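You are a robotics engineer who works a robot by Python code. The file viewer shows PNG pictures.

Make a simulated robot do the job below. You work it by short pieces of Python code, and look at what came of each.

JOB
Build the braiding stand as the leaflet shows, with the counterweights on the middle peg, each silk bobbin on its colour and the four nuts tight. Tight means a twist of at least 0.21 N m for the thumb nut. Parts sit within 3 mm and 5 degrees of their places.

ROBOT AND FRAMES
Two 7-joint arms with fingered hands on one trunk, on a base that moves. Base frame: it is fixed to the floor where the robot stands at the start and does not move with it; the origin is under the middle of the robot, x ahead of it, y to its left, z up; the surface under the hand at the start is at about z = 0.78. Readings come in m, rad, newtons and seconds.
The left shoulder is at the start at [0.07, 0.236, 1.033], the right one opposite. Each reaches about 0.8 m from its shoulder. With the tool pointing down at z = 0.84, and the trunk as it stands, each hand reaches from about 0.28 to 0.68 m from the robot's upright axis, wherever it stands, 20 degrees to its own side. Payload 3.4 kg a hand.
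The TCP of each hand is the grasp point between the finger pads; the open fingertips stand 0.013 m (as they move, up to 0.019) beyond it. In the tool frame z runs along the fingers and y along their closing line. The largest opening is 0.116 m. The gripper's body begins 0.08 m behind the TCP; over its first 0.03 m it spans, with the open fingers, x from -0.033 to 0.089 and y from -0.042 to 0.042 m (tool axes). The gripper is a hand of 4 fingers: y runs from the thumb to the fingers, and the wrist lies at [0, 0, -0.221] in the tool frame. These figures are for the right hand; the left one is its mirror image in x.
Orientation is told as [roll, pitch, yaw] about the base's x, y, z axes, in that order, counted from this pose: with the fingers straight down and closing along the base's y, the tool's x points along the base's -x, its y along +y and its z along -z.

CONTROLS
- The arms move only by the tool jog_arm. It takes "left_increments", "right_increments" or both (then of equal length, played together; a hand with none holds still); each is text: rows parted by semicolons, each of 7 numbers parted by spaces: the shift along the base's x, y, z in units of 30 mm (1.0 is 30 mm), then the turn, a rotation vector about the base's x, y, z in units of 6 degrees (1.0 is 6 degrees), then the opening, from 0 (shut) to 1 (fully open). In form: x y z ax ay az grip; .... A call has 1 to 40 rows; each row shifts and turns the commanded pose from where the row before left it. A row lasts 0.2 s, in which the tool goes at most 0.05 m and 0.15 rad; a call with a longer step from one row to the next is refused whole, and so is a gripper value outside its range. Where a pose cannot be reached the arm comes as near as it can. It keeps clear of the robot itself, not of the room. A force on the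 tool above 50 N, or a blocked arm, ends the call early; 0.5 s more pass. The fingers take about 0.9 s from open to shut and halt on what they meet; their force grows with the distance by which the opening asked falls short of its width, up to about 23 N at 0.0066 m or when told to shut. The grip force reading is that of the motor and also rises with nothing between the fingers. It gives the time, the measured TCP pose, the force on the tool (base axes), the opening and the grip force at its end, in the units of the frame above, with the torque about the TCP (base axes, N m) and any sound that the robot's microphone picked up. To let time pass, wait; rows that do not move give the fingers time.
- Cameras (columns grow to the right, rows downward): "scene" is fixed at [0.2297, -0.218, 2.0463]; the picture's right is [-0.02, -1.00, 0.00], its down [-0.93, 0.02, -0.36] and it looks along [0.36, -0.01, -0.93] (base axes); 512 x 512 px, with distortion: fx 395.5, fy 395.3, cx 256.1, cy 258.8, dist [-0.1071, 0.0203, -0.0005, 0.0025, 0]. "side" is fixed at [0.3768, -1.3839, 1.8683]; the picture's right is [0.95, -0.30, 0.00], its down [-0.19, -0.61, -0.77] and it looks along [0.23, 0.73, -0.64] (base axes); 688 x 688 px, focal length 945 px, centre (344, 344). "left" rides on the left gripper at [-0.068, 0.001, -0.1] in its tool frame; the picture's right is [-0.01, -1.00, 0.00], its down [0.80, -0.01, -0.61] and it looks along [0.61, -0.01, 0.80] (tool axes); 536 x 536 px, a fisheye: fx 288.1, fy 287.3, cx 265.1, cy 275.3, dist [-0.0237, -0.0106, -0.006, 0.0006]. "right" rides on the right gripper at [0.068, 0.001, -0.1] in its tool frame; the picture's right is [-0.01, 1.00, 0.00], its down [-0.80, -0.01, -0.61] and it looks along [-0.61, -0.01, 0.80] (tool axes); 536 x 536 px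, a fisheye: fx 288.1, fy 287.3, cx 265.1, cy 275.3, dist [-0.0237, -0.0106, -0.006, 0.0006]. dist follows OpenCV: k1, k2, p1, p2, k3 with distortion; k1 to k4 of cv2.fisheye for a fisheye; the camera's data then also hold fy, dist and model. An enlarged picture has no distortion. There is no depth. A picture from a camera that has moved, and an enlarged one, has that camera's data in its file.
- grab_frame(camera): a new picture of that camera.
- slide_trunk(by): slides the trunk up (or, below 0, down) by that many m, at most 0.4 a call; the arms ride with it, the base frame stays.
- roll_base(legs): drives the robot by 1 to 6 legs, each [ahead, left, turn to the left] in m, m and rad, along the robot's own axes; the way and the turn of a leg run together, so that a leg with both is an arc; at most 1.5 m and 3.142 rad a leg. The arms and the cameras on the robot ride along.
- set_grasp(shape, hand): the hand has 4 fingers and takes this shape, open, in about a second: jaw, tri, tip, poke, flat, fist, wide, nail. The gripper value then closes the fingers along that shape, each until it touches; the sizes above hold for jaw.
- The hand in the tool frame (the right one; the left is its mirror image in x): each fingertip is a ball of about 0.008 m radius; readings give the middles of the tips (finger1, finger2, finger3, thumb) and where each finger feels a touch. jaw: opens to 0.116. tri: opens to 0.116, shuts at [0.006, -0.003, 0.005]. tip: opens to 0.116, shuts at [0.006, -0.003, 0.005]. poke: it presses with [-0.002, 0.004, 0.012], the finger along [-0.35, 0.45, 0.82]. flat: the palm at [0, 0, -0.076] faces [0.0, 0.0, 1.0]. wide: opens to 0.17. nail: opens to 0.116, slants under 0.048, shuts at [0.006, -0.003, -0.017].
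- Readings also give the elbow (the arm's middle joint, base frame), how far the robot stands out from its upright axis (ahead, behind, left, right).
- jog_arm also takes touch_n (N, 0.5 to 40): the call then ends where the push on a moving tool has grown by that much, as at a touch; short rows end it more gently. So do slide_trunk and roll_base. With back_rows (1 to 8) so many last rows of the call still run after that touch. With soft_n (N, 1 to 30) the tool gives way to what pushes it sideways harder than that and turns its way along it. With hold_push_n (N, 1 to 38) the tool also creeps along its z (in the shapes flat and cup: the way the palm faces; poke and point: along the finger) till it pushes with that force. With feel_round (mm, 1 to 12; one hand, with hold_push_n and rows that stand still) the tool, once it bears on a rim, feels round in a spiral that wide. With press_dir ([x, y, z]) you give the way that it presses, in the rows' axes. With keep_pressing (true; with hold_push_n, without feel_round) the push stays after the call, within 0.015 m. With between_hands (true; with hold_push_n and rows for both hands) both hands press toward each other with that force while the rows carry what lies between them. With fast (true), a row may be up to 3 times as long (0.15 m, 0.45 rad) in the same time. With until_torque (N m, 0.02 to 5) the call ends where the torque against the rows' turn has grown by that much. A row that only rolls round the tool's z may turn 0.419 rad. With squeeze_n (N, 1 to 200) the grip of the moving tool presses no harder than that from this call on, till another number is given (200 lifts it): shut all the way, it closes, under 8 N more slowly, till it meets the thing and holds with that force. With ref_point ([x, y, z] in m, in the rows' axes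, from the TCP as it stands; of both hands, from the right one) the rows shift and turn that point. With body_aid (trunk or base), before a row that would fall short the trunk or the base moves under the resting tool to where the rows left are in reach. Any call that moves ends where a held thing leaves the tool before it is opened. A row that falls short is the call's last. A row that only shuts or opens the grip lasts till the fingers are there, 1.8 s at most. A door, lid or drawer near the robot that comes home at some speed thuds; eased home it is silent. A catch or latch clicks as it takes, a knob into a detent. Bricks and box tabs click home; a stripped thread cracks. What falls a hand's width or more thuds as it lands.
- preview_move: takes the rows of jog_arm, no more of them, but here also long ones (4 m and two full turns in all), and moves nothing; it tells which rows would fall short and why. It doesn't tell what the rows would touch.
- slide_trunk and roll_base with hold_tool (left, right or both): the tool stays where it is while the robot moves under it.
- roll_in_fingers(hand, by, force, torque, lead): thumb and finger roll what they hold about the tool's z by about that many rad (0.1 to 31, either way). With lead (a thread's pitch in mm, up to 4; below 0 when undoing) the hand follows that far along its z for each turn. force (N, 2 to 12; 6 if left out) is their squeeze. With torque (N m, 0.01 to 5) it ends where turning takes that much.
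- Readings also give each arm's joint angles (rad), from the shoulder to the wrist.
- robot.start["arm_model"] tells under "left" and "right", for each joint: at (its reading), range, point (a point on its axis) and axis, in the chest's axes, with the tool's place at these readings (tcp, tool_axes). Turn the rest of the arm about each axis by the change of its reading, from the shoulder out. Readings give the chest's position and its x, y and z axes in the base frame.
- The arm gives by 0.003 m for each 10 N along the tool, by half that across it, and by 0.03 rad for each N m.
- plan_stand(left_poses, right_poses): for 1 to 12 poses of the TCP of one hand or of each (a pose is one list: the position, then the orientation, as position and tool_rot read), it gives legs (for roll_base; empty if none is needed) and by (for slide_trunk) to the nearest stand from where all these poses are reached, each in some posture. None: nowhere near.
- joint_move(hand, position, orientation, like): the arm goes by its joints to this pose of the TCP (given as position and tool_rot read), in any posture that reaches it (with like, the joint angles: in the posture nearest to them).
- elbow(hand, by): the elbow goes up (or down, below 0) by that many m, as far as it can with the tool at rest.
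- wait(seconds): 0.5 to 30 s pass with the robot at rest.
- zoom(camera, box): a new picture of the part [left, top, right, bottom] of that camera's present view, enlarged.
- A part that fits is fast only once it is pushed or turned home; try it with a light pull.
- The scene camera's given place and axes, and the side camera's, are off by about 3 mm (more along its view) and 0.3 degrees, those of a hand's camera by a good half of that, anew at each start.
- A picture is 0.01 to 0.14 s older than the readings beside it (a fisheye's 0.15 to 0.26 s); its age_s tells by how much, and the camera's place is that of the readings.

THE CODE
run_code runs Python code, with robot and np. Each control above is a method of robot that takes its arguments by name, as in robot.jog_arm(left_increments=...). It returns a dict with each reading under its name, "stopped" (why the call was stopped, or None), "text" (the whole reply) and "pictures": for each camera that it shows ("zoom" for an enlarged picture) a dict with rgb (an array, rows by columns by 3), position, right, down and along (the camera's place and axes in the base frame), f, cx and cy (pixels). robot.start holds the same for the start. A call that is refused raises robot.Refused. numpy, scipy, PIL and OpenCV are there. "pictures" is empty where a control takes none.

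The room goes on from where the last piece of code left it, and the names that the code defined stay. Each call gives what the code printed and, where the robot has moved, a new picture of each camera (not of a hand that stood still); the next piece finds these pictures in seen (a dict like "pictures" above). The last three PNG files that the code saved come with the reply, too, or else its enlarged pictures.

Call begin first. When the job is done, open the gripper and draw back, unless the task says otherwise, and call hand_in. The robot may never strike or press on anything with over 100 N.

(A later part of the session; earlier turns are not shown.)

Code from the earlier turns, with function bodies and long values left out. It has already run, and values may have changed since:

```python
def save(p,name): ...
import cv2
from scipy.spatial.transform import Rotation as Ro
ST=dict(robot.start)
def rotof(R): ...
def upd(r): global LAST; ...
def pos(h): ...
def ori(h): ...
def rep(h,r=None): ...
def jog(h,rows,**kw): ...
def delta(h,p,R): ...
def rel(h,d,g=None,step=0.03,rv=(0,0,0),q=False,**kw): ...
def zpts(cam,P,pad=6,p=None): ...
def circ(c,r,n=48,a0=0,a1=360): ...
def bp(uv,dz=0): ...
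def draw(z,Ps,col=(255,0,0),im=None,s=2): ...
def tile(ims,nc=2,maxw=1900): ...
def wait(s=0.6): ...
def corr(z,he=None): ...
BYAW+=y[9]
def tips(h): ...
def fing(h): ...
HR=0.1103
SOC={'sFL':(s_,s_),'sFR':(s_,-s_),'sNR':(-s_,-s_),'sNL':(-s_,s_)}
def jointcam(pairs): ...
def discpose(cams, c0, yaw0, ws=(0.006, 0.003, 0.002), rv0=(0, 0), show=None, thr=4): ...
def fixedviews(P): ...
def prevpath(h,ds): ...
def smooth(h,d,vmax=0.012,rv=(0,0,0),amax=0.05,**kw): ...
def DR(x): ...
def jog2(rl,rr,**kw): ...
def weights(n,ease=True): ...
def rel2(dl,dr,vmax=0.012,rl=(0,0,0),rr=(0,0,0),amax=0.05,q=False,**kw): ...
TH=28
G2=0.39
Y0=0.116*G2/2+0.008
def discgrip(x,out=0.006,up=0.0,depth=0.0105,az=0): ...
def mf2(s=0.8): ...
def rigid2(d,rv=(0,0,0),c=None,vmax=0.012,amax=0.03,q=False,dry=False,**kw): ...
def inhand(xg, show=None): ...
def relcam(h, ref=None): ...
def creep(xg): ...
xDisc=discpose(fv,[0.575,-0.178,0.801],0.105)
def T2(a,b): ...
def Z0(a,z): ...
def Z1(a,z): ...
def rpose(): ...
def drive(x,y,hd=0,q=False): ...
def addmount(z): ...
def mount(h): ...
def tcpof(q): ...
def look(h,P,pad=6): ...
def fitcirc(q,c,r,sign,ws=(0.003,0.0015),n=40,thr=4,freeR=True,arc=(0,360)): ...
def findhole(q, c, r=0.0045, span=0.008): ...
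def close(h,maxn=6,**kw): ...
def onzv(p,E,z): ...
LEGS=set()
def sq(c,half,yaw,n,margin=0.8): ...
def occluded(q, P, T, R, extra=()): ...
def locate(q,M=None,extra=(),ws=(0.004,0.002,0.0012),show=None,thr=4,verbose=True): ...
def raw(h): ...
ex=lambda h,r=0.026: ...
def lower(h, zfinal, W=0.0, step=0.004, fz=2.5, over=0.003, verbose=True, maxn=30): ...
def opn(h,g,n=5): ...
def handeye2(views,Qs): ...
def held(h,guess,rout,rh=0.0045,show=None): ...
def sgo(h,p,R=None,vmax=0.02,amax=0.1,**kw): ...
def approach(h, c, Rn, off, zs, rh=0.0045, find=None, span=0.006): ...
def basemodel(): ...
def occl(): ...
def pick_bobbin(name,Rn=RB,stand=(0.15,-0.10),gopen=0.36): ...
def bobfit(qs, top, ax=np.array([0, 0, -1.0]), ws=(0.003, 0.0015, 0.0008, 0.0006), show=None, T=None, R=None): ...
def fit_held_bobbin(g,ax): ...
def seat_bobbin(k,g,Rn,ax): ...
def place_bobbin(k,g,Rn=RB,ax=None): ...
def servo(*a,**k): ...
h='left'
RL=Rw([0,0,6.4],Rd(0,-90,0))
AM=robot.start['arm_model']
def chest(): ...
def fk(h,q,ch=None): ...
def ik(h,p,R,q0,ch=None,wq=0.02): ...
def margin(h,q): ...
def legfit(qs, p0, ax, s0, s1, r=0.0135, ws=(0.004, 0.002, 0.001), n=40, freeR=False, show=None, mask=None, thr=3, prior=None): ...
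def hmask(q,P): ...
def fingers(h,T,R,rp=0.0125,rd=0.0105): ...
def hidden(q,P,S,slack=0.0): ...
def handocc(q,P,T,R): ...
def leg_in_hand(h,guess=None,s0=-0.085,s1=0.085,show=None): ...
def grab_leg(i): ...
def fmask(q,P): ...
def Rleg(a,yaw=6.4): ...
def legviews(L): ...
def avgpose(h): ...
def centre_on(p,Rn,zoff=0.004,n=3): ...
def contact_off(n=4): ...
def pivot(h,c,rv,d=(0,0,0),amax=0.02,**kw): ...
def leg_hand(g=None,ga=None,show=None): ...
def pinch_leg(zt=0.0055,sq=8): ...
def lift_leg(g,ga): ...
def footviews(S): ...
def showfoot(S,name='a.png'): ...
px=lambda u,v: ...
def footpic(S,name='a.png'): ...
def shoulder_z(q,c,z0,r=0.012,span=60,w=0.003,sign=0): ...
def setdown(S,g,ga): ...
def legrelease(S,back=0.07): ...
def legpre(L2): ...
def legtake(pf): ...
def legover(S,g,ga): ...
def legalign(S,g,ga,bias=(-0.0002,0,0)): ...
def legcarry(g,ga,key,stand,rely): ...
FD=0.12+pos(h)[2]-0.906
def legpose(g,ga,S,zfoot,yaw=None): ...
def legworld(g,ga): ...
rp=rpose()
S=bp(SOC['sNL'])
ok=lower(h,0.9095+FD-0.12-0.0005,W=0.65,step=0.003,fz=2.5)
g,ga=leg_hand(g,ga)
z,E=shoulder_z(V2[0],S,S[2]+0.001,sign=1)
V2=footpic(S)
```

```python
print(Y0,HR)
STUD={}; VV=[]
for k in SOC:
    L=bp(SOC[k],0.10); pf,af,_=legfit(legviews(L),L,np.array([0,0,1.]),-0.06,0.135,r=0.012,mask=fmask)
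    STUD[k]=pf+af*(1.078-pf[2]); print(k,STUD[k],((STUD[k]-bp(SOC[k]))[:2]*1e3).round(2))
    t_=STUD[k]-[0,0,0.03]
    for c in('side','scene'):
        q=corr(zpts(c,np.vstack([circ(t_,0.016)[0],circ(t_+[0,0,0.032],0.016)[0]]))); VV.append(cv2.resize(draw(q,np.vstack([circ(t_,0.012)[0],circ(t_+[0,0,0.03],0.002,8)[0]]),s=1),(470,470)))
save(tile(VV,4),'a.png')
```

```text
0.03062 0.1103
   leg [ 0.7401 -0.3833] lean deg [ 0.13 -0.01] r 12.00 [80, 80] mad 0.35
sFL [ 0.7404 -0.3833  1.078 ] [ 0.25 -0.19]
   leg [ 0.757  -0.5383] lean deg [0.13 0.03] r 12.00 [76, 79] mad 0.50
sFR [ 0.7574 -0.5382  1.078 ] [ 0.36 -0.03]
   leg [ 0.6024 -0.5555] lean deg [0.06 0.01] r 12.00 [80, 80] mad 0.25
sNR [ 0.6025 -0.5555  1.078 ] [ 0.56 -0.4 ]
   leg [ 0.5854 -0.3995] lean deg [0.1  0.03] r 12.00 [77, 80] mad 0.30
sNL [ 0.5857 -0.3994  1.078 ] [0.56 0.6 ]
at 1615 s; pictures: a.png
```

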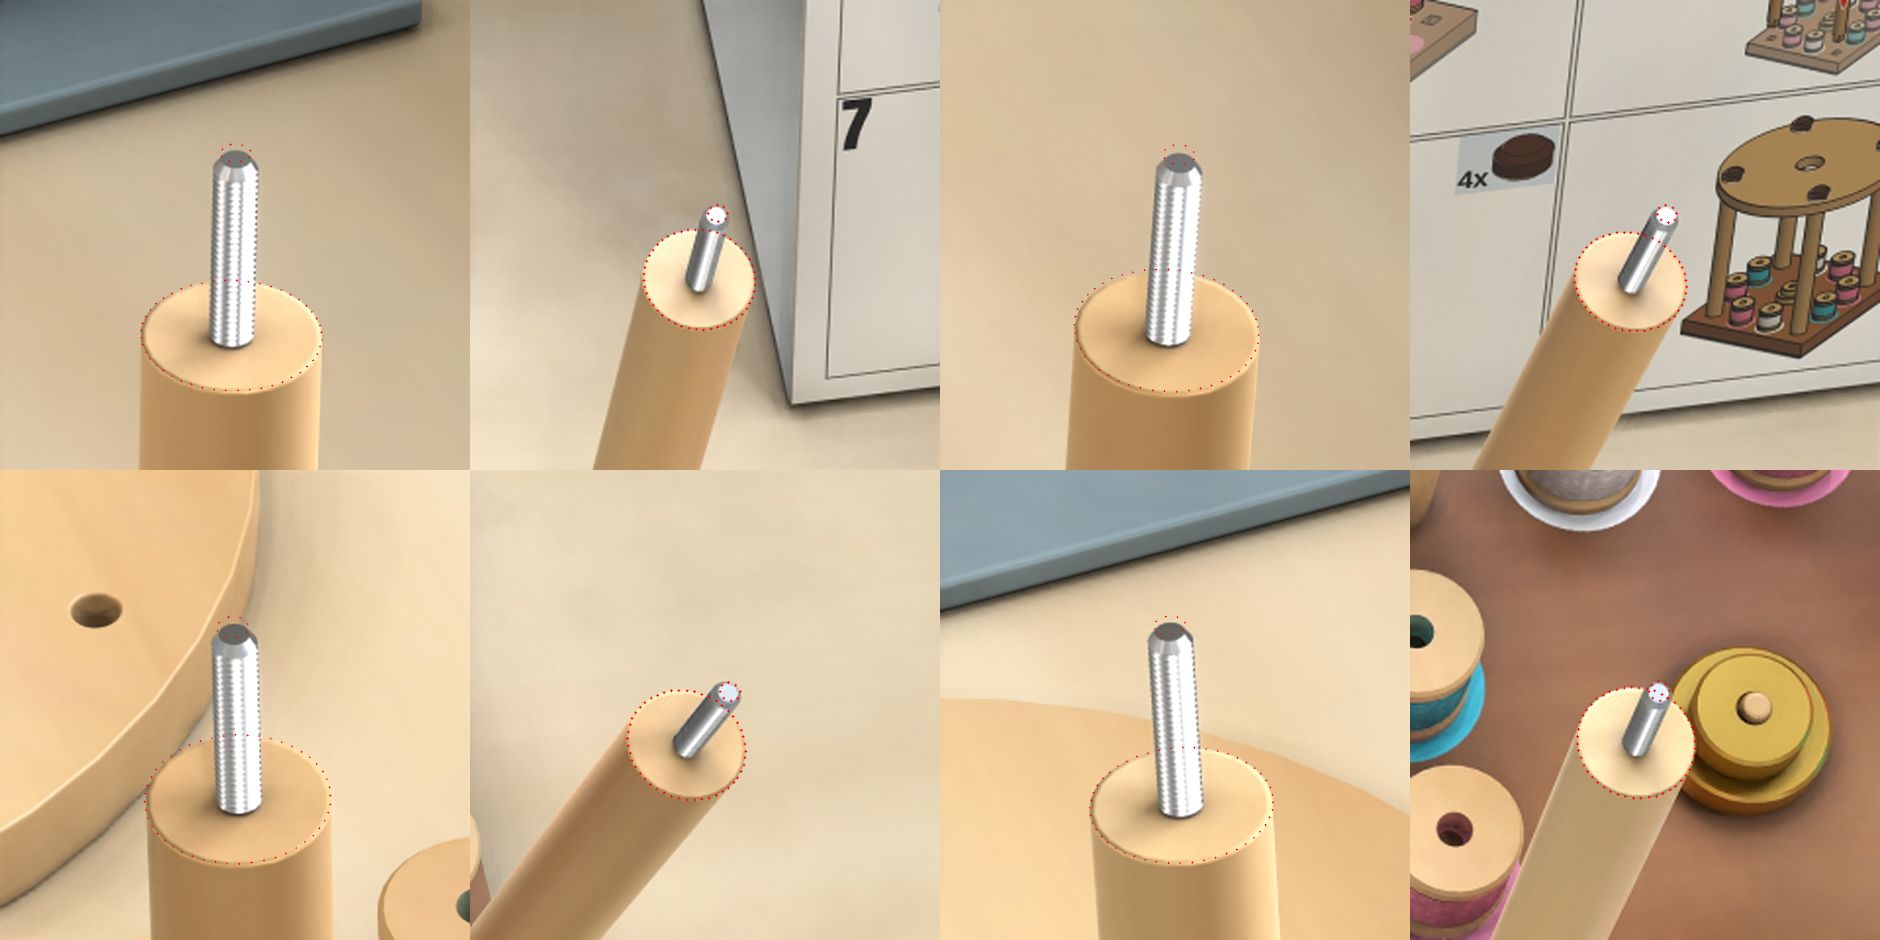

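```python
def chest_at(x,y,hd,z=None):
    z=chest()[0][2] if z is None else z
    return np.array([x,y,z]),Ro.from_euler('z',hd,degrees=True).as_matrix()
def armspheres(h,q,ch):
    T,R,pts=fk(h,q,ch); S=[]
    for a,b,r in[(pts[1],pts[3],0.06),(pts[3],pts[5],0.055),(pts[5],T+R@[0,0,-0.10],0.05)]:
        for s in np.linspace(0,1,10): S.append((a+(b-a)*s,r))
    sx=-1 if h=='left' else 1
    S+=[(T+R@[sx*0.068,0,-0.105],0.027)]
    for z_ in(-0.08,-0.05,-0.02,0.0):
        for x_ in(-0.019,0.019):
            for y_ in(-0.035,0.035): S.append((T+R@[x_,y_*(1.25 if z_==-0.05 else 1),z_],0.013))
    return S
def legclear(S,disc=False):
    m=9
    for c,r in S:
        for k,P in STUD.items():
            d=np.hypot(np.linalg.norm(c[:2]-P[:2]),max(c[2]-1.078,0))-r-0.012; m=min(m,d)
    return m
seeds={'left':[[1.3,0.5,-1.35,1.3,-1.8,1.65,-0.5],[1.0,1.0,-1.0,1.6,-1.5,1.5,-0.5],[1.3,0.8,-1.35,1.3,-1.8,1.65,2.0]],'right':[[1.3,0.9,-1.2,1.7,-1.5,1.6,1.5],list(ST['right_joint angles']),[1.3,0.9,-1.2,1.7,-1.5,1.6,0]]}
for az in(-30,-45):
  G=discgrip(xDisc,out=0.0,depth=0.0085,az=az)
  for (x_,y_,hd) in[(0.10,-0.18,0),(0.14,-0.12,0),(0.10,-0.10,0),(0.12,-0.05,-15),(0.14,0.02,-25),(0.08,-0.02,-20)]:
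    ch=chest_at(x_,y_,hd); line=[]
    for hh in('left','right'):
        best=None
        for s0 in seeds[hh]:
            q,e=ik(hh,*G[hh],np.array(s0),ch,wq=0.01)
            if e<0.01:
                sc=margin(hh,q).min()
                if best is None or sc>best[0]: best=(sc,q)
        line.append('%s none'%hh if best is None else '%s m%.2f clr%.3f q%s el%s'%(hh[0],best[0],legclear(armspheres(hh,best[1],ch)),best[1].round(1),fk(hh,best[1],ch)[2][3].round(2)))
    print(az,(x_,y_,hd),*line,sep='\n    ')
```

```text
-30
    (0.1, -0.18, 0)
    l m0.54 clr0.263 q[ 1.1  0.5 -1.2  1.2 -1.5  1.5 -1.4] el[0.4  0.16 1.03]
    r m0.10 clr0.033 q[ 0.6  0.9 -0.9  2.1 -2.   1.2  2.9] el[ 0.29 -0.61  0.98]
-30
    (0.14, -0.12, 0)
    l m0.61 clr0.263 q[ 1.   0.5 -1.2  1.4 -1.6  1.4 -1.2] el[0.43 0.22 1.02]
    r m0.11 clr0.033 q[ 0.8  1.2 -1.2  2.2 -1.9  0.9  2.9] el[ 0.29 -0.61  1.06]
-30
    (0.1, -0.1, 0)
    l m0.58 clr0.263 q[ 1.1  0.3 -1.2  1.1 -1.6  1.4 -1.3] el[0.41 0.19 1.02]
    r m0.26 clr0.033 q[ 0.9  1.2 -1.2  2.  -1.7  1.   2.7] el[ 0.27 -0.58  1.06]
-30
    (0.12, -0.05, -15)
    l m0.72 clr0.263 q[ 1.   0.7 -1.2  1.5 -1.6  1.3 -1. ] el[0.48 0.26 1.02]
    r m0.49 clr0.033 q[ 0.9  0.9 -1.2  1.8 -1.7  1.1  2.5] el[ 0.22 -0.53  1.03]
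-30
    (0.14, 0.02, -25)
    l m0.83 clr0.263 q[ 1.   0.8 -1.3  1.7 -1.6  1.2 -0.8] el[0.54 0.29 1.03]
    r m0.75 clr0.033 q[ 1.1  0.8 -1.3  1.6 -1.5  1.1  2.3] el[ 0.2  -0.46  1.04]
-30
    (0.08, -0.02, -20)
    l m0.71 clr0.263 q[ 1.   0.7 -1.2  1.4 -1.6  1.3 -1.1] el[0.47 0.25 1.03]
    r m0.68 clr0.033 q[ 1.   0.7 -1.2  1.5 -1.6  1.2  2.3] el[ 0.2  -0.48  1.03]
-45
    (0.1, -0.18, 0)
    l m0.40 clr0.247 q[ 1.2  0.2 -1.2  0.7 -1.6  1.6 -1.8] el[0.43 0.09 1.05]
    r m0.15 clr0.083 q[-0.   0.2 -0.3  2.2 -2.7  1.7  2.8] el[ 0.19 -0.46  0.86]
-45
    (0.14, -0.12, 0)
    l m0.47 clr0.247 q[ 1.1  0.2 -1.2  1.  -1.6  1.5 -1.6] el[0.46 0.16 1.03]
    r m0.13 clr0.083 q[-0.2  0.  -0.   2.4 -2.7  1.8  2.5] el[ 0.17 -0.37  0.86]
-45
    (0.1, -0.1, 0)
    l m0.30 clr0.247 q[ 1.3 -0.1 -1.2  0.3 -1.6  1.6 -1.9] el[0.43 0.08 1.06]
    r m0.26 clr0.083 q[-0.1  0.2 -0.   2.2 -2.6  1.7  2.5] el[ 0.17 -0.39  0.87]
-45
    (0.12, -0.05, -15)
    l m0.55 clr0.247 q[ 1.1  0.5 -1.2  1.2 -1.5  1.5 -1.4] el[0.49 0.2  1.03]
    r m0.10 clr0.083 q[ 0.6  0.9 -0.9  2.1 -2.   1.2  2.9] el[ 0.19 -0.52  0.99]
-45
    (0.14, 0.02, -25)
    l m0.65 clr0.247 q[ 1.   0.6 -1.2  1.4 -1.5  1.4 -1.2] el[0.55 0.25 1.02]
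    r m0.34 clr0.083 q[ 0.8  0.9 -1.1  1.9 -1.8  1.1  2.7] el[ 0.16 -0.46  1.01]
-45
    (0.08, -0.02, -20)
    l m0.54 clr0.247 q[ 1.1  0.4 -1.1  1.  -1.5  1.5 -1.5] el[0.48 0.18 1.03]
    r m0.27 clr0.083 q[ 0.8  0.7 -1.   1.8 -1.9  1.2  2.7] el[ 0.16 -0.48  0.99]
at 1615 s; pictures: none, as the robot has not moved
```

```python
AZ=-40; ST_PICK=(0.07,-0.02,-22); ZC=1.09
G=discgrip(xDisc,out=0.0,depth=0.0085,az=AZ); ch=chest_at(*ST_PICK,ZC); QP={}
for hh,s0 in(('left',[1.05,0.5,-1.15,1.2,-1.5,1.4,-1.3]),('right',[0.95,0.7,-1.15,1.7,-1.7,1.2,2.5])):
    for dz in(0,0.12):
        q,e=ik(hh,G[hh][0]+[0,0,dz],G[hh][1],np.array(s0),ch,wq=0.01); QP[hh,dz]=q
        print(hh,dz,q.round(2),round(e,4),margin(hh,q).min().round(2),round(legclear(armspheres(hh,q,ch)),3),fk(hh,q,ch)[2][3].round(2))
sgo(h,pos(h)+[0,0,0.07],RL)
drive(-0.045,-0.02)
print(pos('left'),pos('right'),ST['left_joint angles'],chest()[0])
```

```text
left 0 [ 1.14  0.6  -1.12  1.17 -1.5   1.48 -1.3 ] 0.0 0.52 0.255 [0.48 0.21 1.  ]
left 0.12 [ 1.33  0.61 -1.05  1.21 -1.43  1.68 -1.17] 0.0 0.33 0.255 [0.49 0.21 1.05]
right 0 [ 1.03  0.68 -1.14  1.66 -1.74  1.25  2.62] 0.0 0.38 0.069 [ 0.18 -0.48  0.98]
right 0.12 [ 1.24  0.67 -1.04  1.7  -1.6   1.46  2.73] 0.0 0.27 0.069 [ 0.19 -0.49  1.03]
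L t 1616.7 p [ 0.4999 -0.4092  0.9866] rot [ 37.1 -90.  -30.8] F [-0.4, 0.6, -1.3] M [0.0, 0.0, -0.05] gap 0.0487 gf 0.0  
robot [-0.0435 -0.0219 -0.015 ] 
[0.5038 0.1116 0.9856] [ 0.1046 -0.5058  1.0478] [0.592, 0.712, -1.112, 2.176, 2.457, 1.347, -0.166] [-0.0436 -0.0219  1.1339]
at 1620 s; pictures: scene, right, left, side
```

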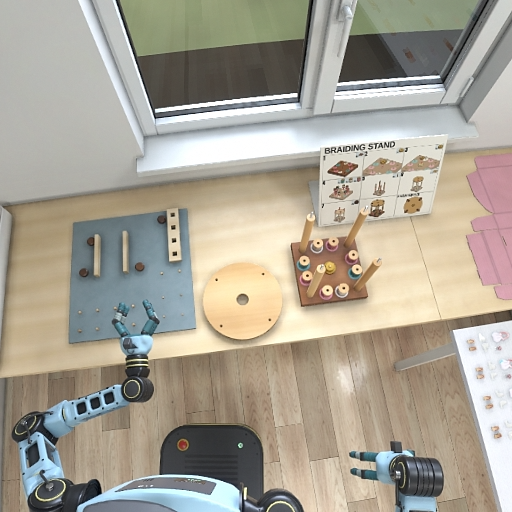

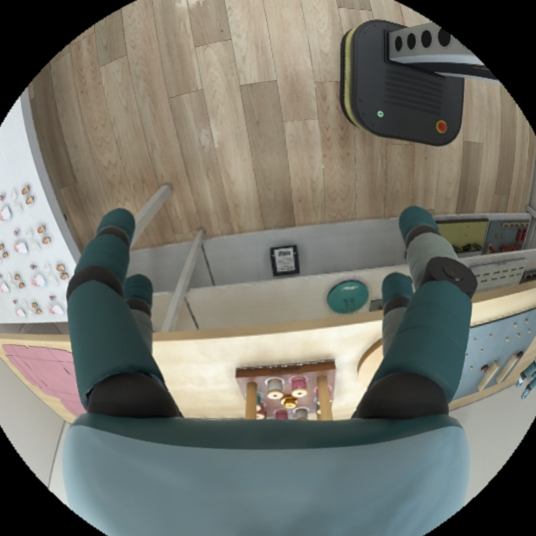

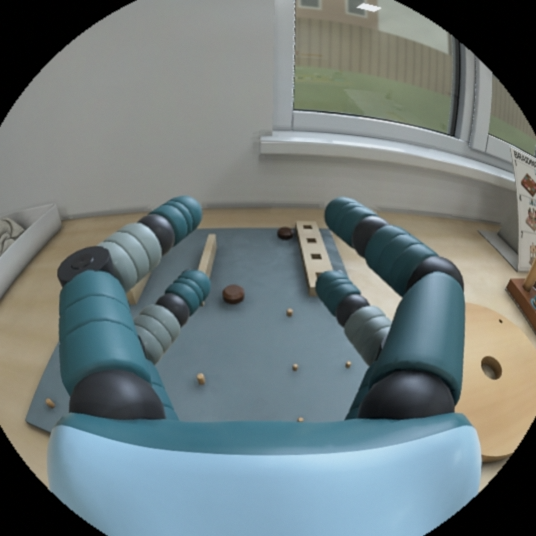

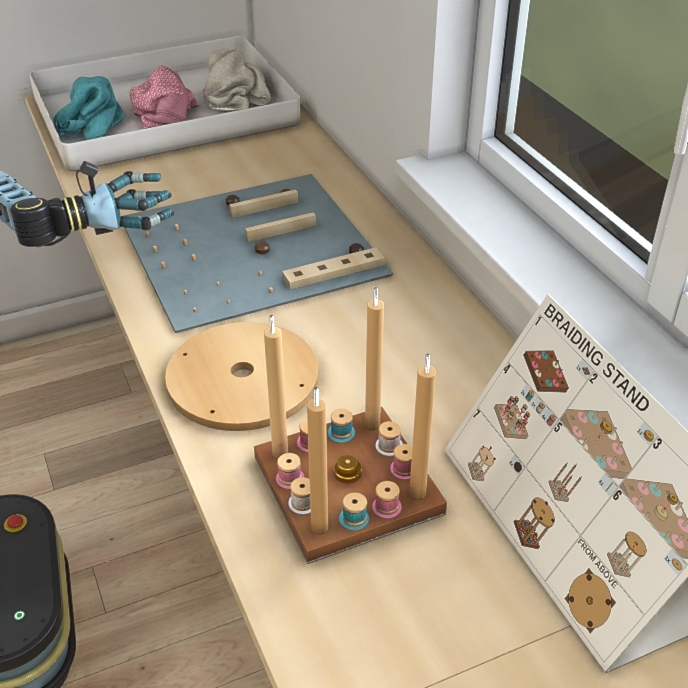

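```python
upd(robot.slide_trunk(by=0.09)); print(chest()[0],pos('left'))
def tojoints(hh,q):
    T,R,_=fk(hh,q)
    r=upd(robot.joint_move(hand=hh,position=[float(v) for v in T],orientation=[float(v) for v in rotof(R)],like=[float(v) for v in q])); rep(hh); print(np.array(ST[hh+'_joint angles']).round(2),q.round(2)); return r
def jointpath(hh,q1,n=30):
    q0=np.array(ST[hh+'_joint angles']); P=np.array([fk(hh,q0+(q1-q0)*s)[0] for s in np.linspace(0,1,n)]); print(hh,'path min',P.min(0).round(2),'max',P.max(0).round(2))
for hh in('left','right'): jointpath(hh,QP[hh,0])
tojoints('left',QP['left',0])
```

```text
[-0.0444 -0.024   1.2236] [0.5046 0.1115 1.0735]
left path min [ 0.34 -0.02  0.94] max [0.51 0.14 1.29]
right path min [ 0.1  -0.51  0.94] max [ 0.46 -0.1   1.14]
L t 1626.4 p [0.5083 0.1183 0.9424] rot [-28.    0.4 -12.5] F [0.0, -0.5, 0.0] M [-0.01, 0.0, -0.03] gap 0.0489 gf 0.1  
[ 1.15  0.61 -1.14  1.2  -1.48  1.47 -1.29] [ 1.14  0.6  -1.12  1.17 -1.5   1.48 -1.3 ]
at 1626 s; pictures: scene, right, left, side
```

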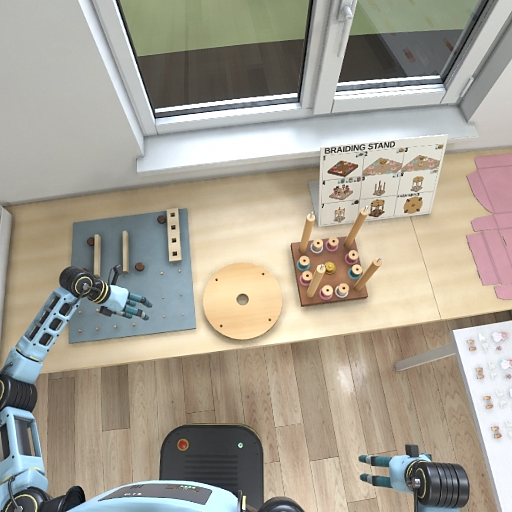

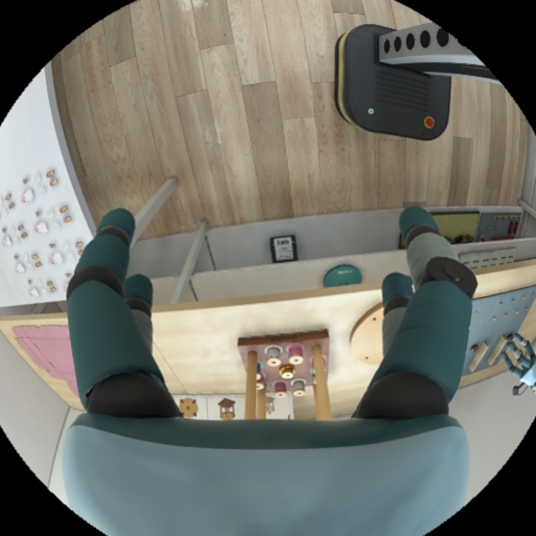

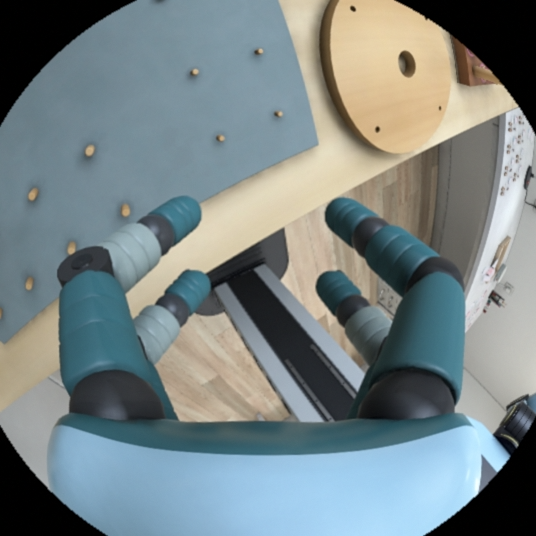

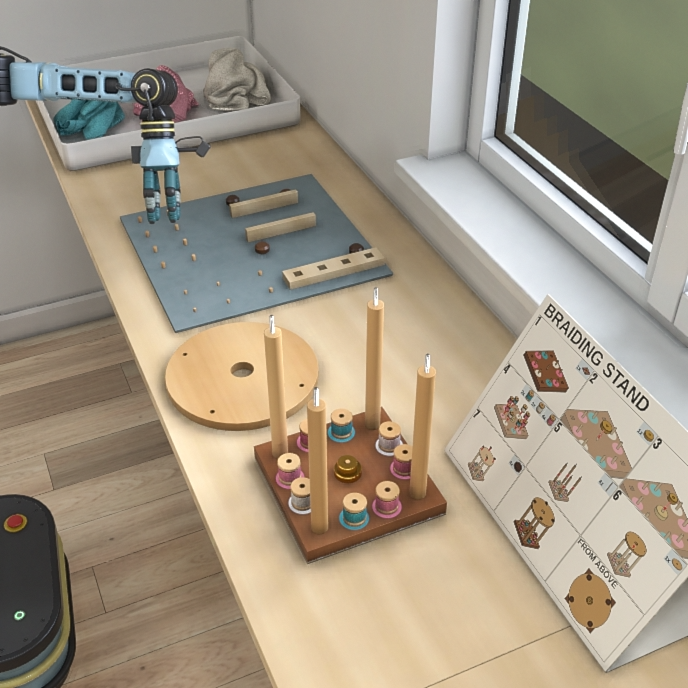

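```python
tojoints('right',QP['right',0])
jog2([[0,0,0,0,0,0,G2]]*6,[[0,0,0,0,0,0,G2]]*6,squeeze_n=200)
for hh in('left','right'): fing(hh)
# clearance along the drive
p0=rpose(); zc=chest()[0][2]
for s in np.linspace(0,1,6):
    ch=chest_at(p0[0]+(ST_PICK[0]-p0[0])*s,p0[1]+(ST_PICK[1]-p0[1])*s,ST_PICK[2]*s,zc); print(s,legclear(armspheres('right',np.array(ST['right_joint angles']),ch)).round(3))
drive(ST_PICK[0]-0.03,ST_PICK[1]+0.01,ST_PICK[2])
print(pos('left'),pos('right'),G['left'][0],G['right'][0])
```

```text
R t 1629.9 p [ 0.4606 -0.1002  0.9422] rot [ 28.    0.4 -12.8] F [-0.4, 0.1, 0.1] M [-0.03, -0.03, 0.0] gap 0.1157 gf 0.0  
[ 1.03  0.7  -1.14  1.7  -1.74  1.24  2.64] [ 1.03  0.68 -1.14  1.66 -1.74  1.25  2.62]
   tips [[-0.0187, 0.0296, 0.0044], [0.0192, 0.0301, 0.0035], [0.0192, -0.0297, 0.0041], [-0.0194, -0.0307, 0.0057]] touch None gap 0.0449 gf 0.0
   tips [[0.0188, 0.0293, 0.0047], [-0.0188, 0.0307, 0.004], [-0.0184, -0.0305, 0.0051], [0.0174, -0.0299, 0.0051]] touch None gap 0.0443 gf 0.1
0.0 0.192
0.2 0.164
0.4 0.136
0.6000000000000001 0.114
0.8 0.092
1.0 0.074
robot [ 0.0383 -0.0203 -0.378 ] 
[ 0.606  -0.0953  0.9415] [ 0.4828 -0.2802  0.9432] [ 0.6368 -0.0871  0.8084] [ 0.5124 -0.2734  0.8083]
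at 1634 s; pictures: scene, right, left, side
```

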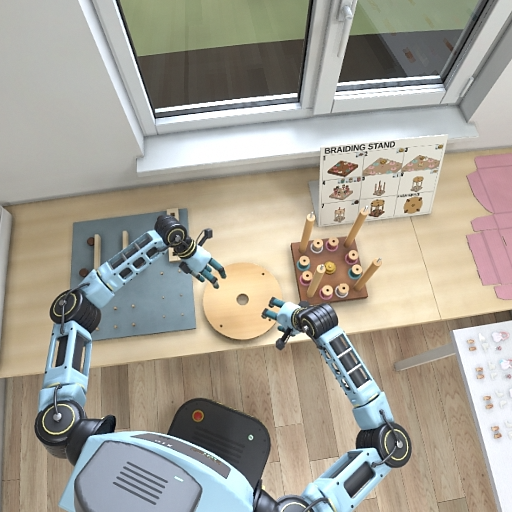

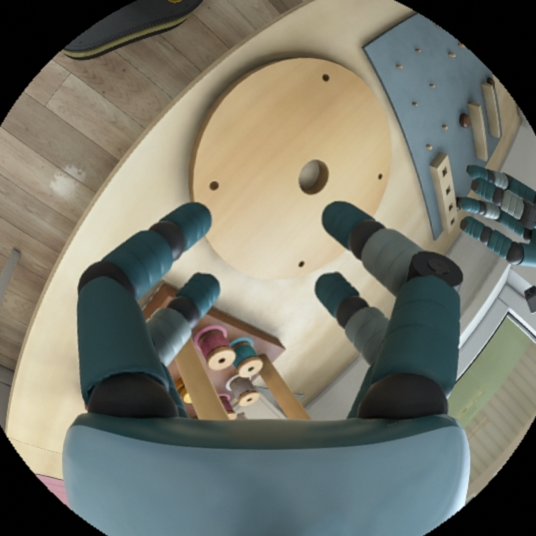

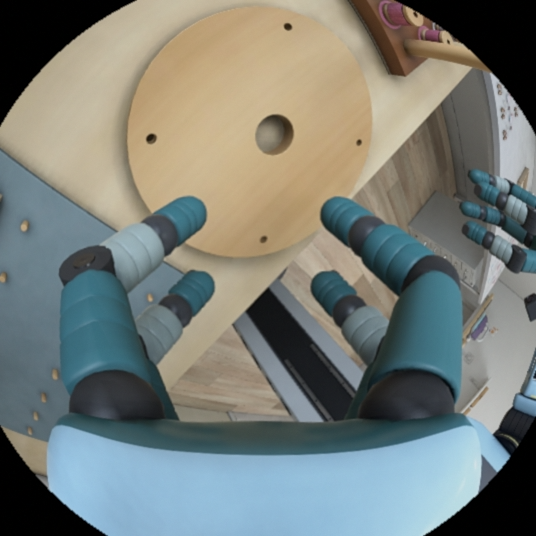

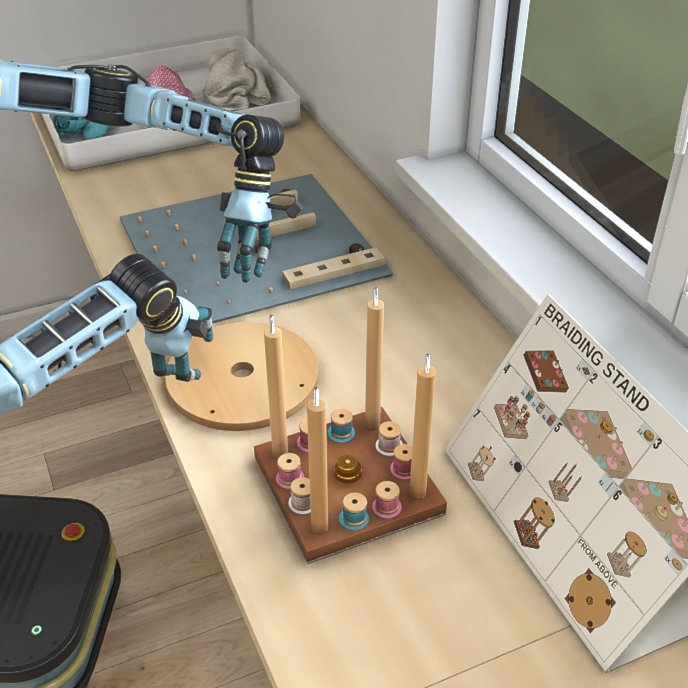

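```python
drive(ST_PICK[0]-0.004,ST_PICK[1],ST_PICK[2])
wait()
def discviews(x): return fixedviews(circ(x[:3],0.135)[0])
xD=discpose(discviews(xDisc),xDisc[:3],xDisc[5],ws=(0.003,0.002,0.001))
xh=discpose([raw('left'),raw('right')],xDisc[:3],xDisc[5],ws=(0.005,0.003,0.002))
xD[3:5]=0; xD[2]=0.798
def goto2(G,vmax=0.012,**kw):
    dl,rl=delta('left',*G['left']); dr,rr=delta('right',*G['right']); print('  d',(dl*1e3).round(1),np.degrees(rl).round(2),(dr*1e3).round(1),np.degrees(rr).round(2))
    return rel2(dl,dr,vmax=vmax,rl=np.degrees(rl),rr=np.degrees(rr),**kw)
zt=pos('left')[2]-0.8084
goto2(discgrip(xD,out=0.008,up=zt,depth=0.0085,az=AZ))
r=upd(robot.slide_trunk(by=-float(zt-0.025),touch_n=5)); print(r['stopped'],chest()[0],ST['trunk travel left (down, up)']); rep('left'); rep('right')
print(ST['left_joint angles'],ST['right_joint angles'])
```

```text
robot [ 0.0637 -0.0264 -0.386 ] 
disc c [ 0.5745 -0.1803  0.798 ] tilt [0.07 0.13] yaw 6.28 n 280 res 0.29
disc c [ 0.5745 -0.179   0.797 ] tilt [0.02 0.08] yaw 6.12 n 354 res 0.33
  d [ 9.1 15.4 -0.1] [-0.19 -0.42 -0.03] [ 1.5  2.1 -2.2] [-0.25 -0.24  0.37]
L t 1637.7 p [ 0.6416 -0.0796  0.9424] rot [-27.8   0.  -33.7] F [0.5, -0.4, -0.3] M [-0.03, -0.01, 0.02] gap 0.0449 gf 0.0  
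R t 1637.7 p [ 0.5083 -0.2782  0.941 ] rot [ 27.8  -0.2 -33.6] F [0.5, -0.3, -0.3] M [-0.01, 0.03, 0.0] gap 0.0446 gf 0.0  
None [ 0.0696 -0.0269  1.1161] [-0.624, 0.316]
L t 1644.8 p [ 0.6411 -0.0805  0.834 ] rot [-27.7   0.1 -33.7] F [-0.1, 0.0, -0.3] M [0.03, 0.02, 0.04] gap 0.0449 gf 0.1  
R t 1644.8 p [ 0.5091 -0.2799  0.8339] rot [ 27.8  -0.2 -33.6] F [0.0, -0.3, 0.1] M [-0.03, 0.01, -0.03] gap 0.0446 gf 0.1  
[1.148, 0.649, -1.129, 1.199, -1.478, 1.477, -1.318] [1.04, 0.686, -1.154, 1.689, -1.742, 1.237, 2.641]
at 1645 s; pictures: scene, right, left, side, 2976_zoom.png, 2978_zoom.png
```

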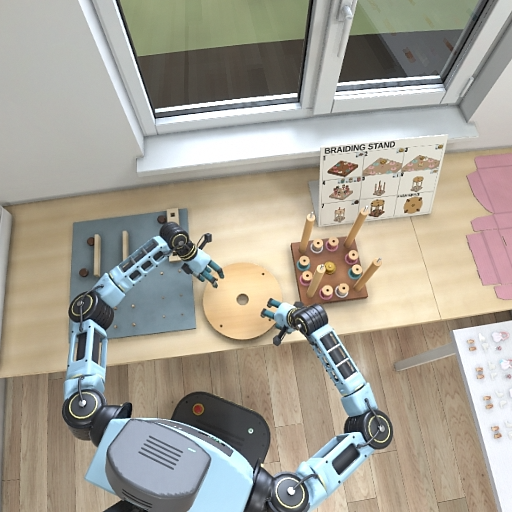

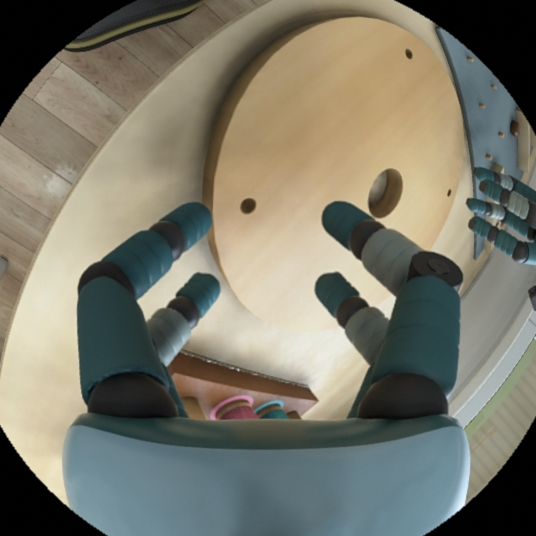

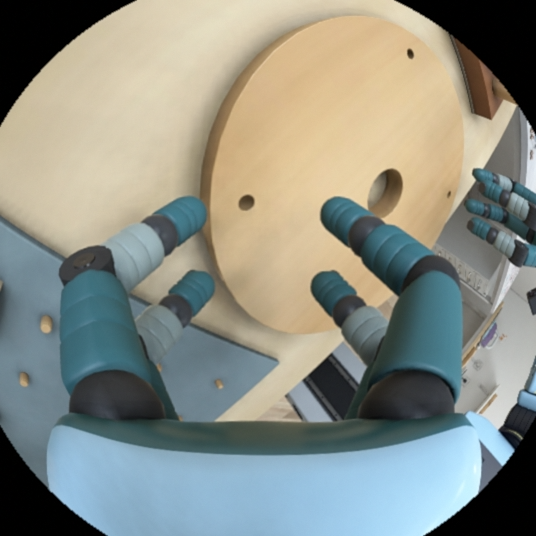

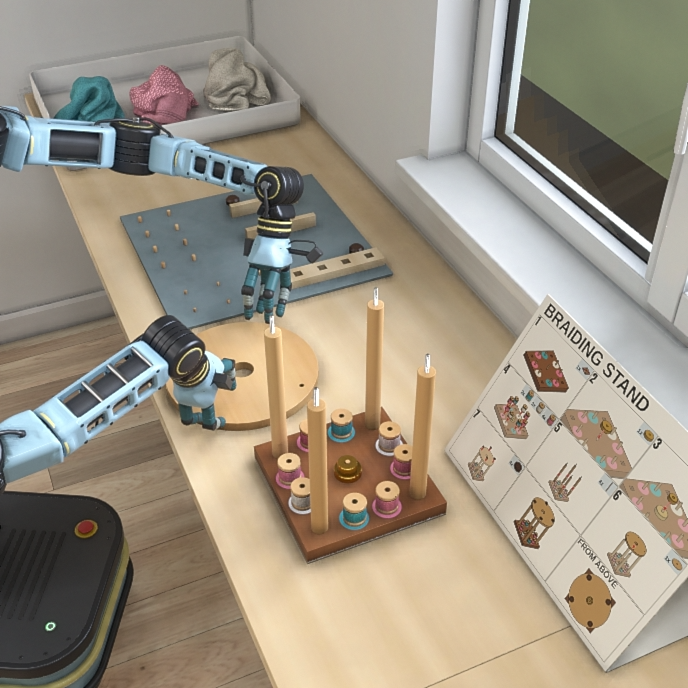

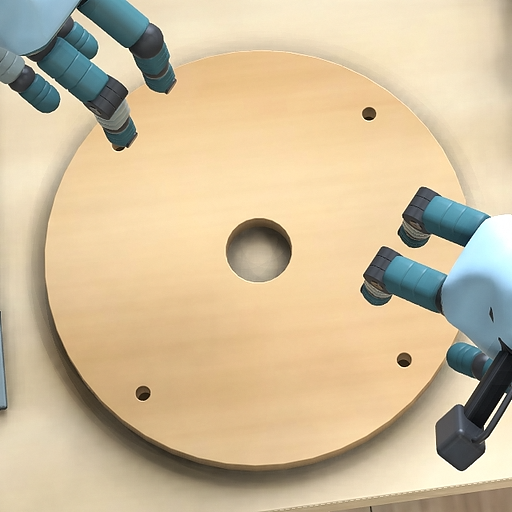

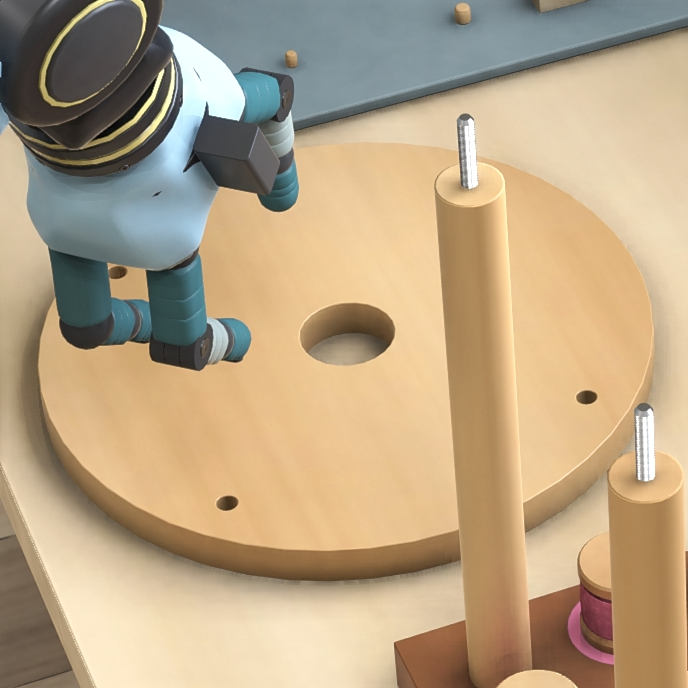

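```python
def tipsindisc(x=None,verbose=True):
    out={}
    for hh,s in(('left',1),('right',-1)):
        q=raw(hh); xx=discpose([q],x[:3],x[5],rv0=x[3:5],ws=(0.005,0.003,0.002,0.0012),thr=2.5); T,R=tcpof(q)
        tp=[t for t in np.array(ST[hh+'_fingertips']) if t[1]*s>0]; W=np.array([(T+R@t-xx[:3])@DR(xx) for t in tp])
        out[hh]=(W,xx)
        if verbose: print('   ',hh,'tips r',(np.linalg.norm(W[:,:2],axis=1)*1e3).round(1),'z',(W[:,2]*1e3).round(1),'az',np.degrees(np.arctan2(W[:,1],W[:,0])).round(1))
    return out
wait(); o=tipsindisc(xD)
goto2(discgrip(xD,out=0.008,up=0.025,depth=0.0085,az=AZ))
r=upd(robot.slide_trunk(by=-0.020,touch_n=4)); print(r['stopped']); wait(); o=tipsindisc(xD); print(mf2())
save(tile([raw('left')['rgb'],raw('right')['rgb']]),'a.png')
```

```text
disc c [ 0.5748 -0.1794  0.7973] tilt [ 0.06 -0.05] yaw 6.04 n 138 res 0.23
    left tips r [145.  145.8] z [19.1 19.6] az [42.6 57.6]
disc c [ 0.575  -0.1792  0.7972] tilt [0.27 0.2 ] yaw 6.34 n 132 res 0.25
    right tips r [145.1 144.4] z [18.1 18.1] az [-122.5 -136.7]
  d [ 0.2  0.1 -0.8] [-0.26  0.1  -0.03] [-1.  -0.2 -0.4] [ 0.22  0.06 -0.09]
L t 1646.0 p [ 0.6412 -0.0797  0.8339] rot [-28.2  -0.1 -33.6] F [0.3, 0.6, -0.8] M [0.01, -0.01, 0.01] gap 0.0449 gf 0.1  
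R t 1646.0 p [ 0.5092 -0.277   0.8313] rot [ 28.2   0.2 -33.6] F [-0.1, -0.5, 0.2] M [-0.01, 0.0, 0.0] gap 0.0446 gf 0.0  
None
disc c [ 0.5743 -0.1798  0.7972] tilt [0.04 0.32] yaw 6.05 n 132 res 0.23
    left tips r [146.4 147.3] z [-1.4 -1.1] az [42.8 57.6]
disc c [ 0.5753 -0.1806  0.7968] tilt [0.03 0.22] yaw 6.3 n 124 res 0.24
    right tips r [145.  144.6] z [-3.2 -2.9] az [-122.9 -137.1]
(array([-0.38,  0.1 , -0.29]), array([-0.36, -0.04,  0.14]))
at 1649 s; pictures: scene, right, left, side, a.png
```

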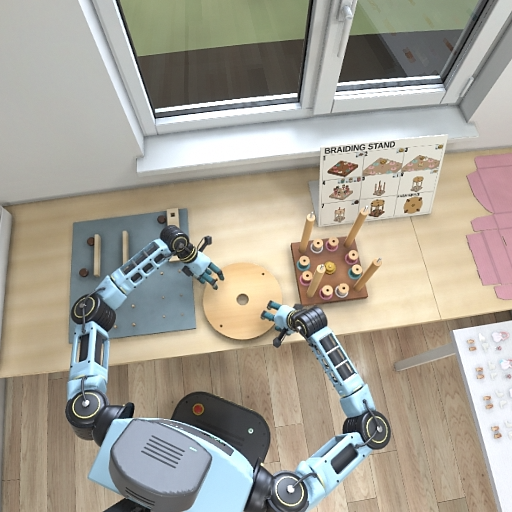

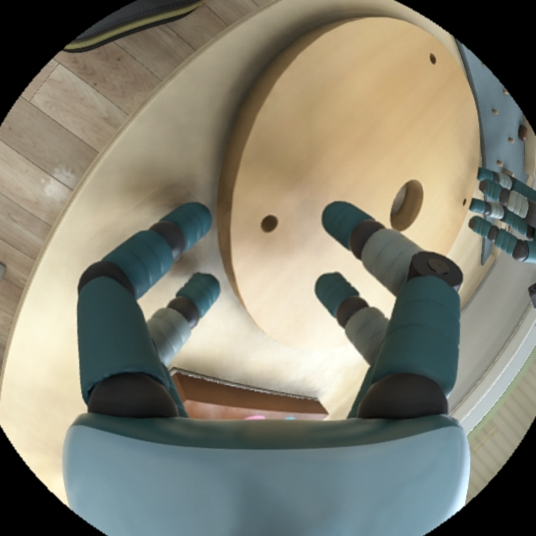

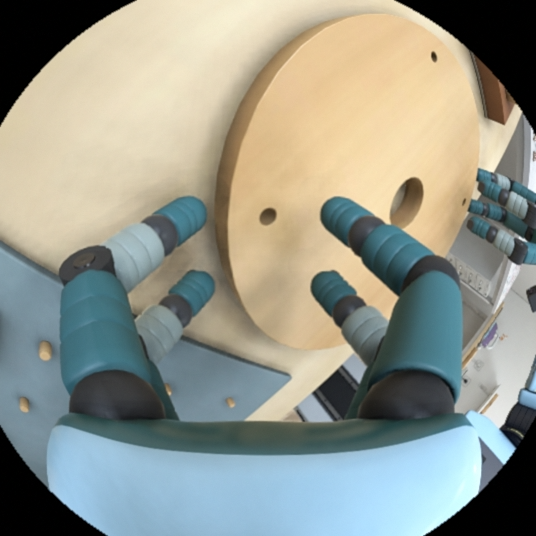

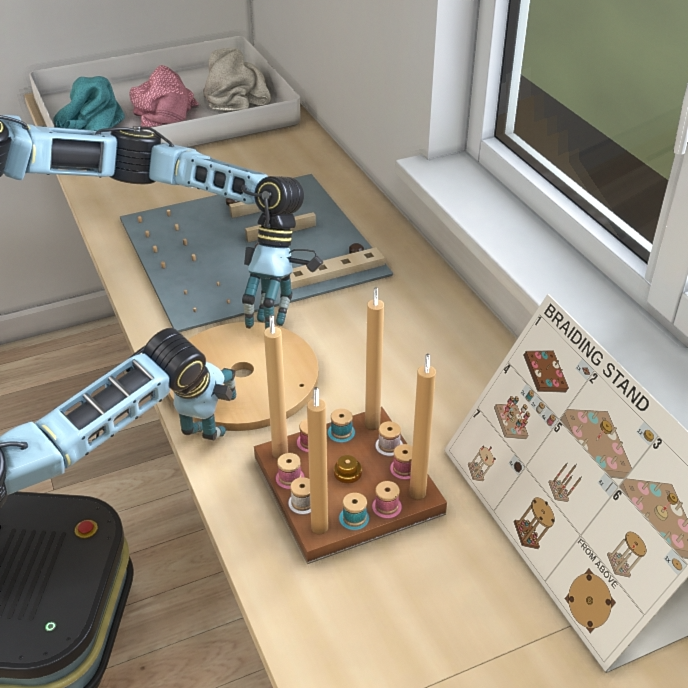

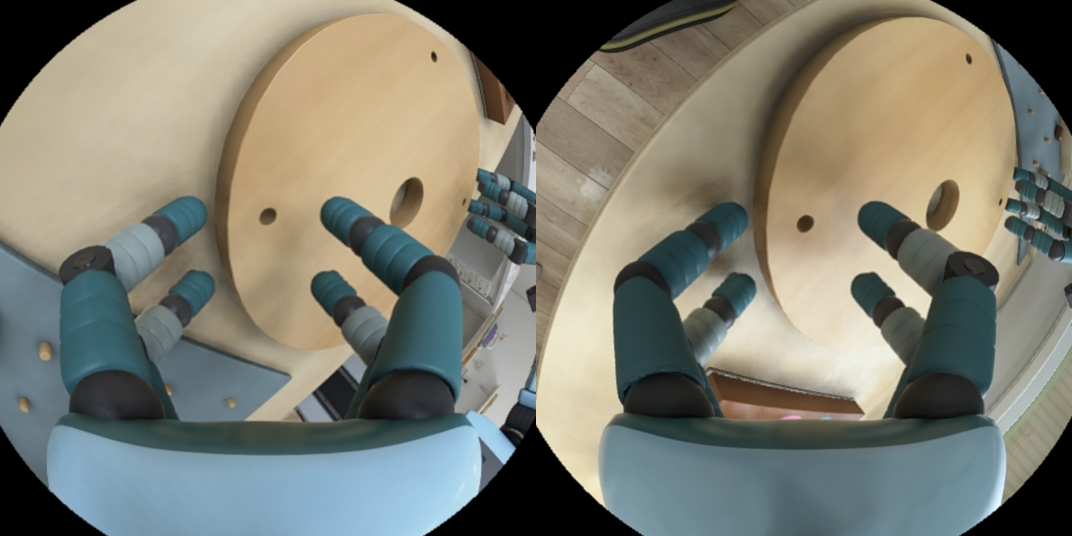

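```python
U=DR(xD)@Ro.from_euler('z',AZ,degrees=True).apply([0,1,0]); print(U)
r=rel2(-U*0.006+[0,0,-0.0063],U*0.004+[0,0,-0.0047],vmax=0.002,touch_n=4); wait(); o=tipsindisc(xD); print(mf2())
for i in range(14):
    Fl,Fr=mf2(0.6); fl,fr=Fl@U,-Fr@U; print(i,Fl,Fr,round(fl,1),round(fr,1))
    if min(fl,fr)>18.5: break
    sl=0.001*(fl<fr+2.5); sr=0.001*(fr<fl+2.5)
    if max(fl,fr)>3 and min(fl,fr)>3 and max(fl,fr)<14: sl*=1.5; sr*=1.5
    rel2(-U*sl,U*sr,q=True)
for hh in('left','right'): fing(hh)
o=tipsindisc(xD)
save(tile([raw('left')['rgb'],raw('right')['rgb']]),'a.png')
```

```text
[0.5552 0.8317 0.    ]
L t 1651.0 p [ 0.6381 -0.0831  0.8079] rot [-28.2  -0.1 -33.6] F [0.8, -0.8, 1.3] M [0.02, -0.01, -0.02] gap 0.0447 gf 0.0  
R t 1651.0 p [ 0.5099 -0.2744  0.8087] rot [ 28.3   0.  -33.6] F [0.7, -0.3, 0.4] M [-0.02, 0.0, -0.01] gap 0.044 gf 0.0  
disc c [ 0.5743 -0.1785  0.7989] tilt [0.03 0.22] yaw 5.98 n 127 res 0.29
    left tips r [140.4 140.5] z [-8.8 -8.5] az [42.4 57.8]
disc c [ 0.5748 -0.1798  0.7967] tilt [0.22 0.13] yaw 6.4 n 116 res 0.3
    right tips r [140.6 141.4] z [-8.1 -6.5] az [-122.9 -138.3]
(array([ 0.33, -0.13,  2.14]), array([ 0.06, -0.14,  0.76]))
0 [ 0.03 -0.6   2.25] [-0.44  0.2   0.35] -0.5 0.1
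1 [0.55 0.41 2.79] [-0.11 -0.03  0.11] 0.6 0.1
2 [0.28 0.69 2.43] [ 0.14 -0.17 -0.46] 0.7 0.1
3 [0.02 0.48 1.68] [0.26 0.1  0.16] 0.4 -0.2
4 [0.57 0.67 2.54] [-0.69 -0.26 -0.7 ] 0.9 0.6
5 [1.82 2.28 2.28] [-1.12 -1.52  1.06] 2.9 1.9
6 [1.83 2.85 2.07] [-1.89 -2.26 -0.81] 3.4 2.9
7 [2.74 3.42 3.14] [-2.91 -4.51  0.93] 4.4 5.4
8 [3.85 5.85 2.13] [-5.63 -6.49  1.13] 7.0 8.5
9 [6.66 7.12 1.1 ] [-6.87 -9.7   1.47] 9.6 11.9
10 [7.91 9.75 0.71] [ -8.39 -11.36   1.24] 12.5 14.1
11 [ 9.25 11.79  1.46] [ -8.56 -13.4    0.95] 14.9 15.9
12 [ 9.17 14.04  1.05] [-10.25 -14.32  -0.76] 16.8 17.6
13 [10.09 15.88  0.26] [-11.66 -15.38  -0.58] 18.8 19.3
   tips [[-0.019, 0.0306, 0.0038], [0.0194, 0.0312, 0.0032], [0.0192, -0.0297, 0.0041], [-0.0194, -0.0307, 0.0057]] touch [[-0.0178, 0.0268, 0.007], [0.0178, 0.027, 0.007], None, None] gap 0.0455 gf 0.1
   tips [[0.0188, 0.0293, 0.0047], [-0.0188, 0.0307, 0.004], [-0.0187, -0.0307, 0.0049], [0.0176, -0.0307, 0.0046]] touch [None, None, [-0.0177, -0.026, 0.0071], [0.0183, -0.0259, 0.0072]] gap 0.0455 gf 0.1
disc c [ 0.5742 -0.1799  0.7978] tilt [0.13 0.19] yaw 6.16 n 129 res 0.26
    left tips r [134.6 135.4] z [-7.6 -7.6] az [42.2 58.6]
disc c [ 0.5751 -0.1803  0.7961] tilt [0.16 0.15] yaw 6.39 n 110 res 0.27
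    right tips r [135.  135.1] z [-7.3 -7.1] az [-122.4 -137.8]
at 1670 s; pictures: scene, right, left, side, a.png
```

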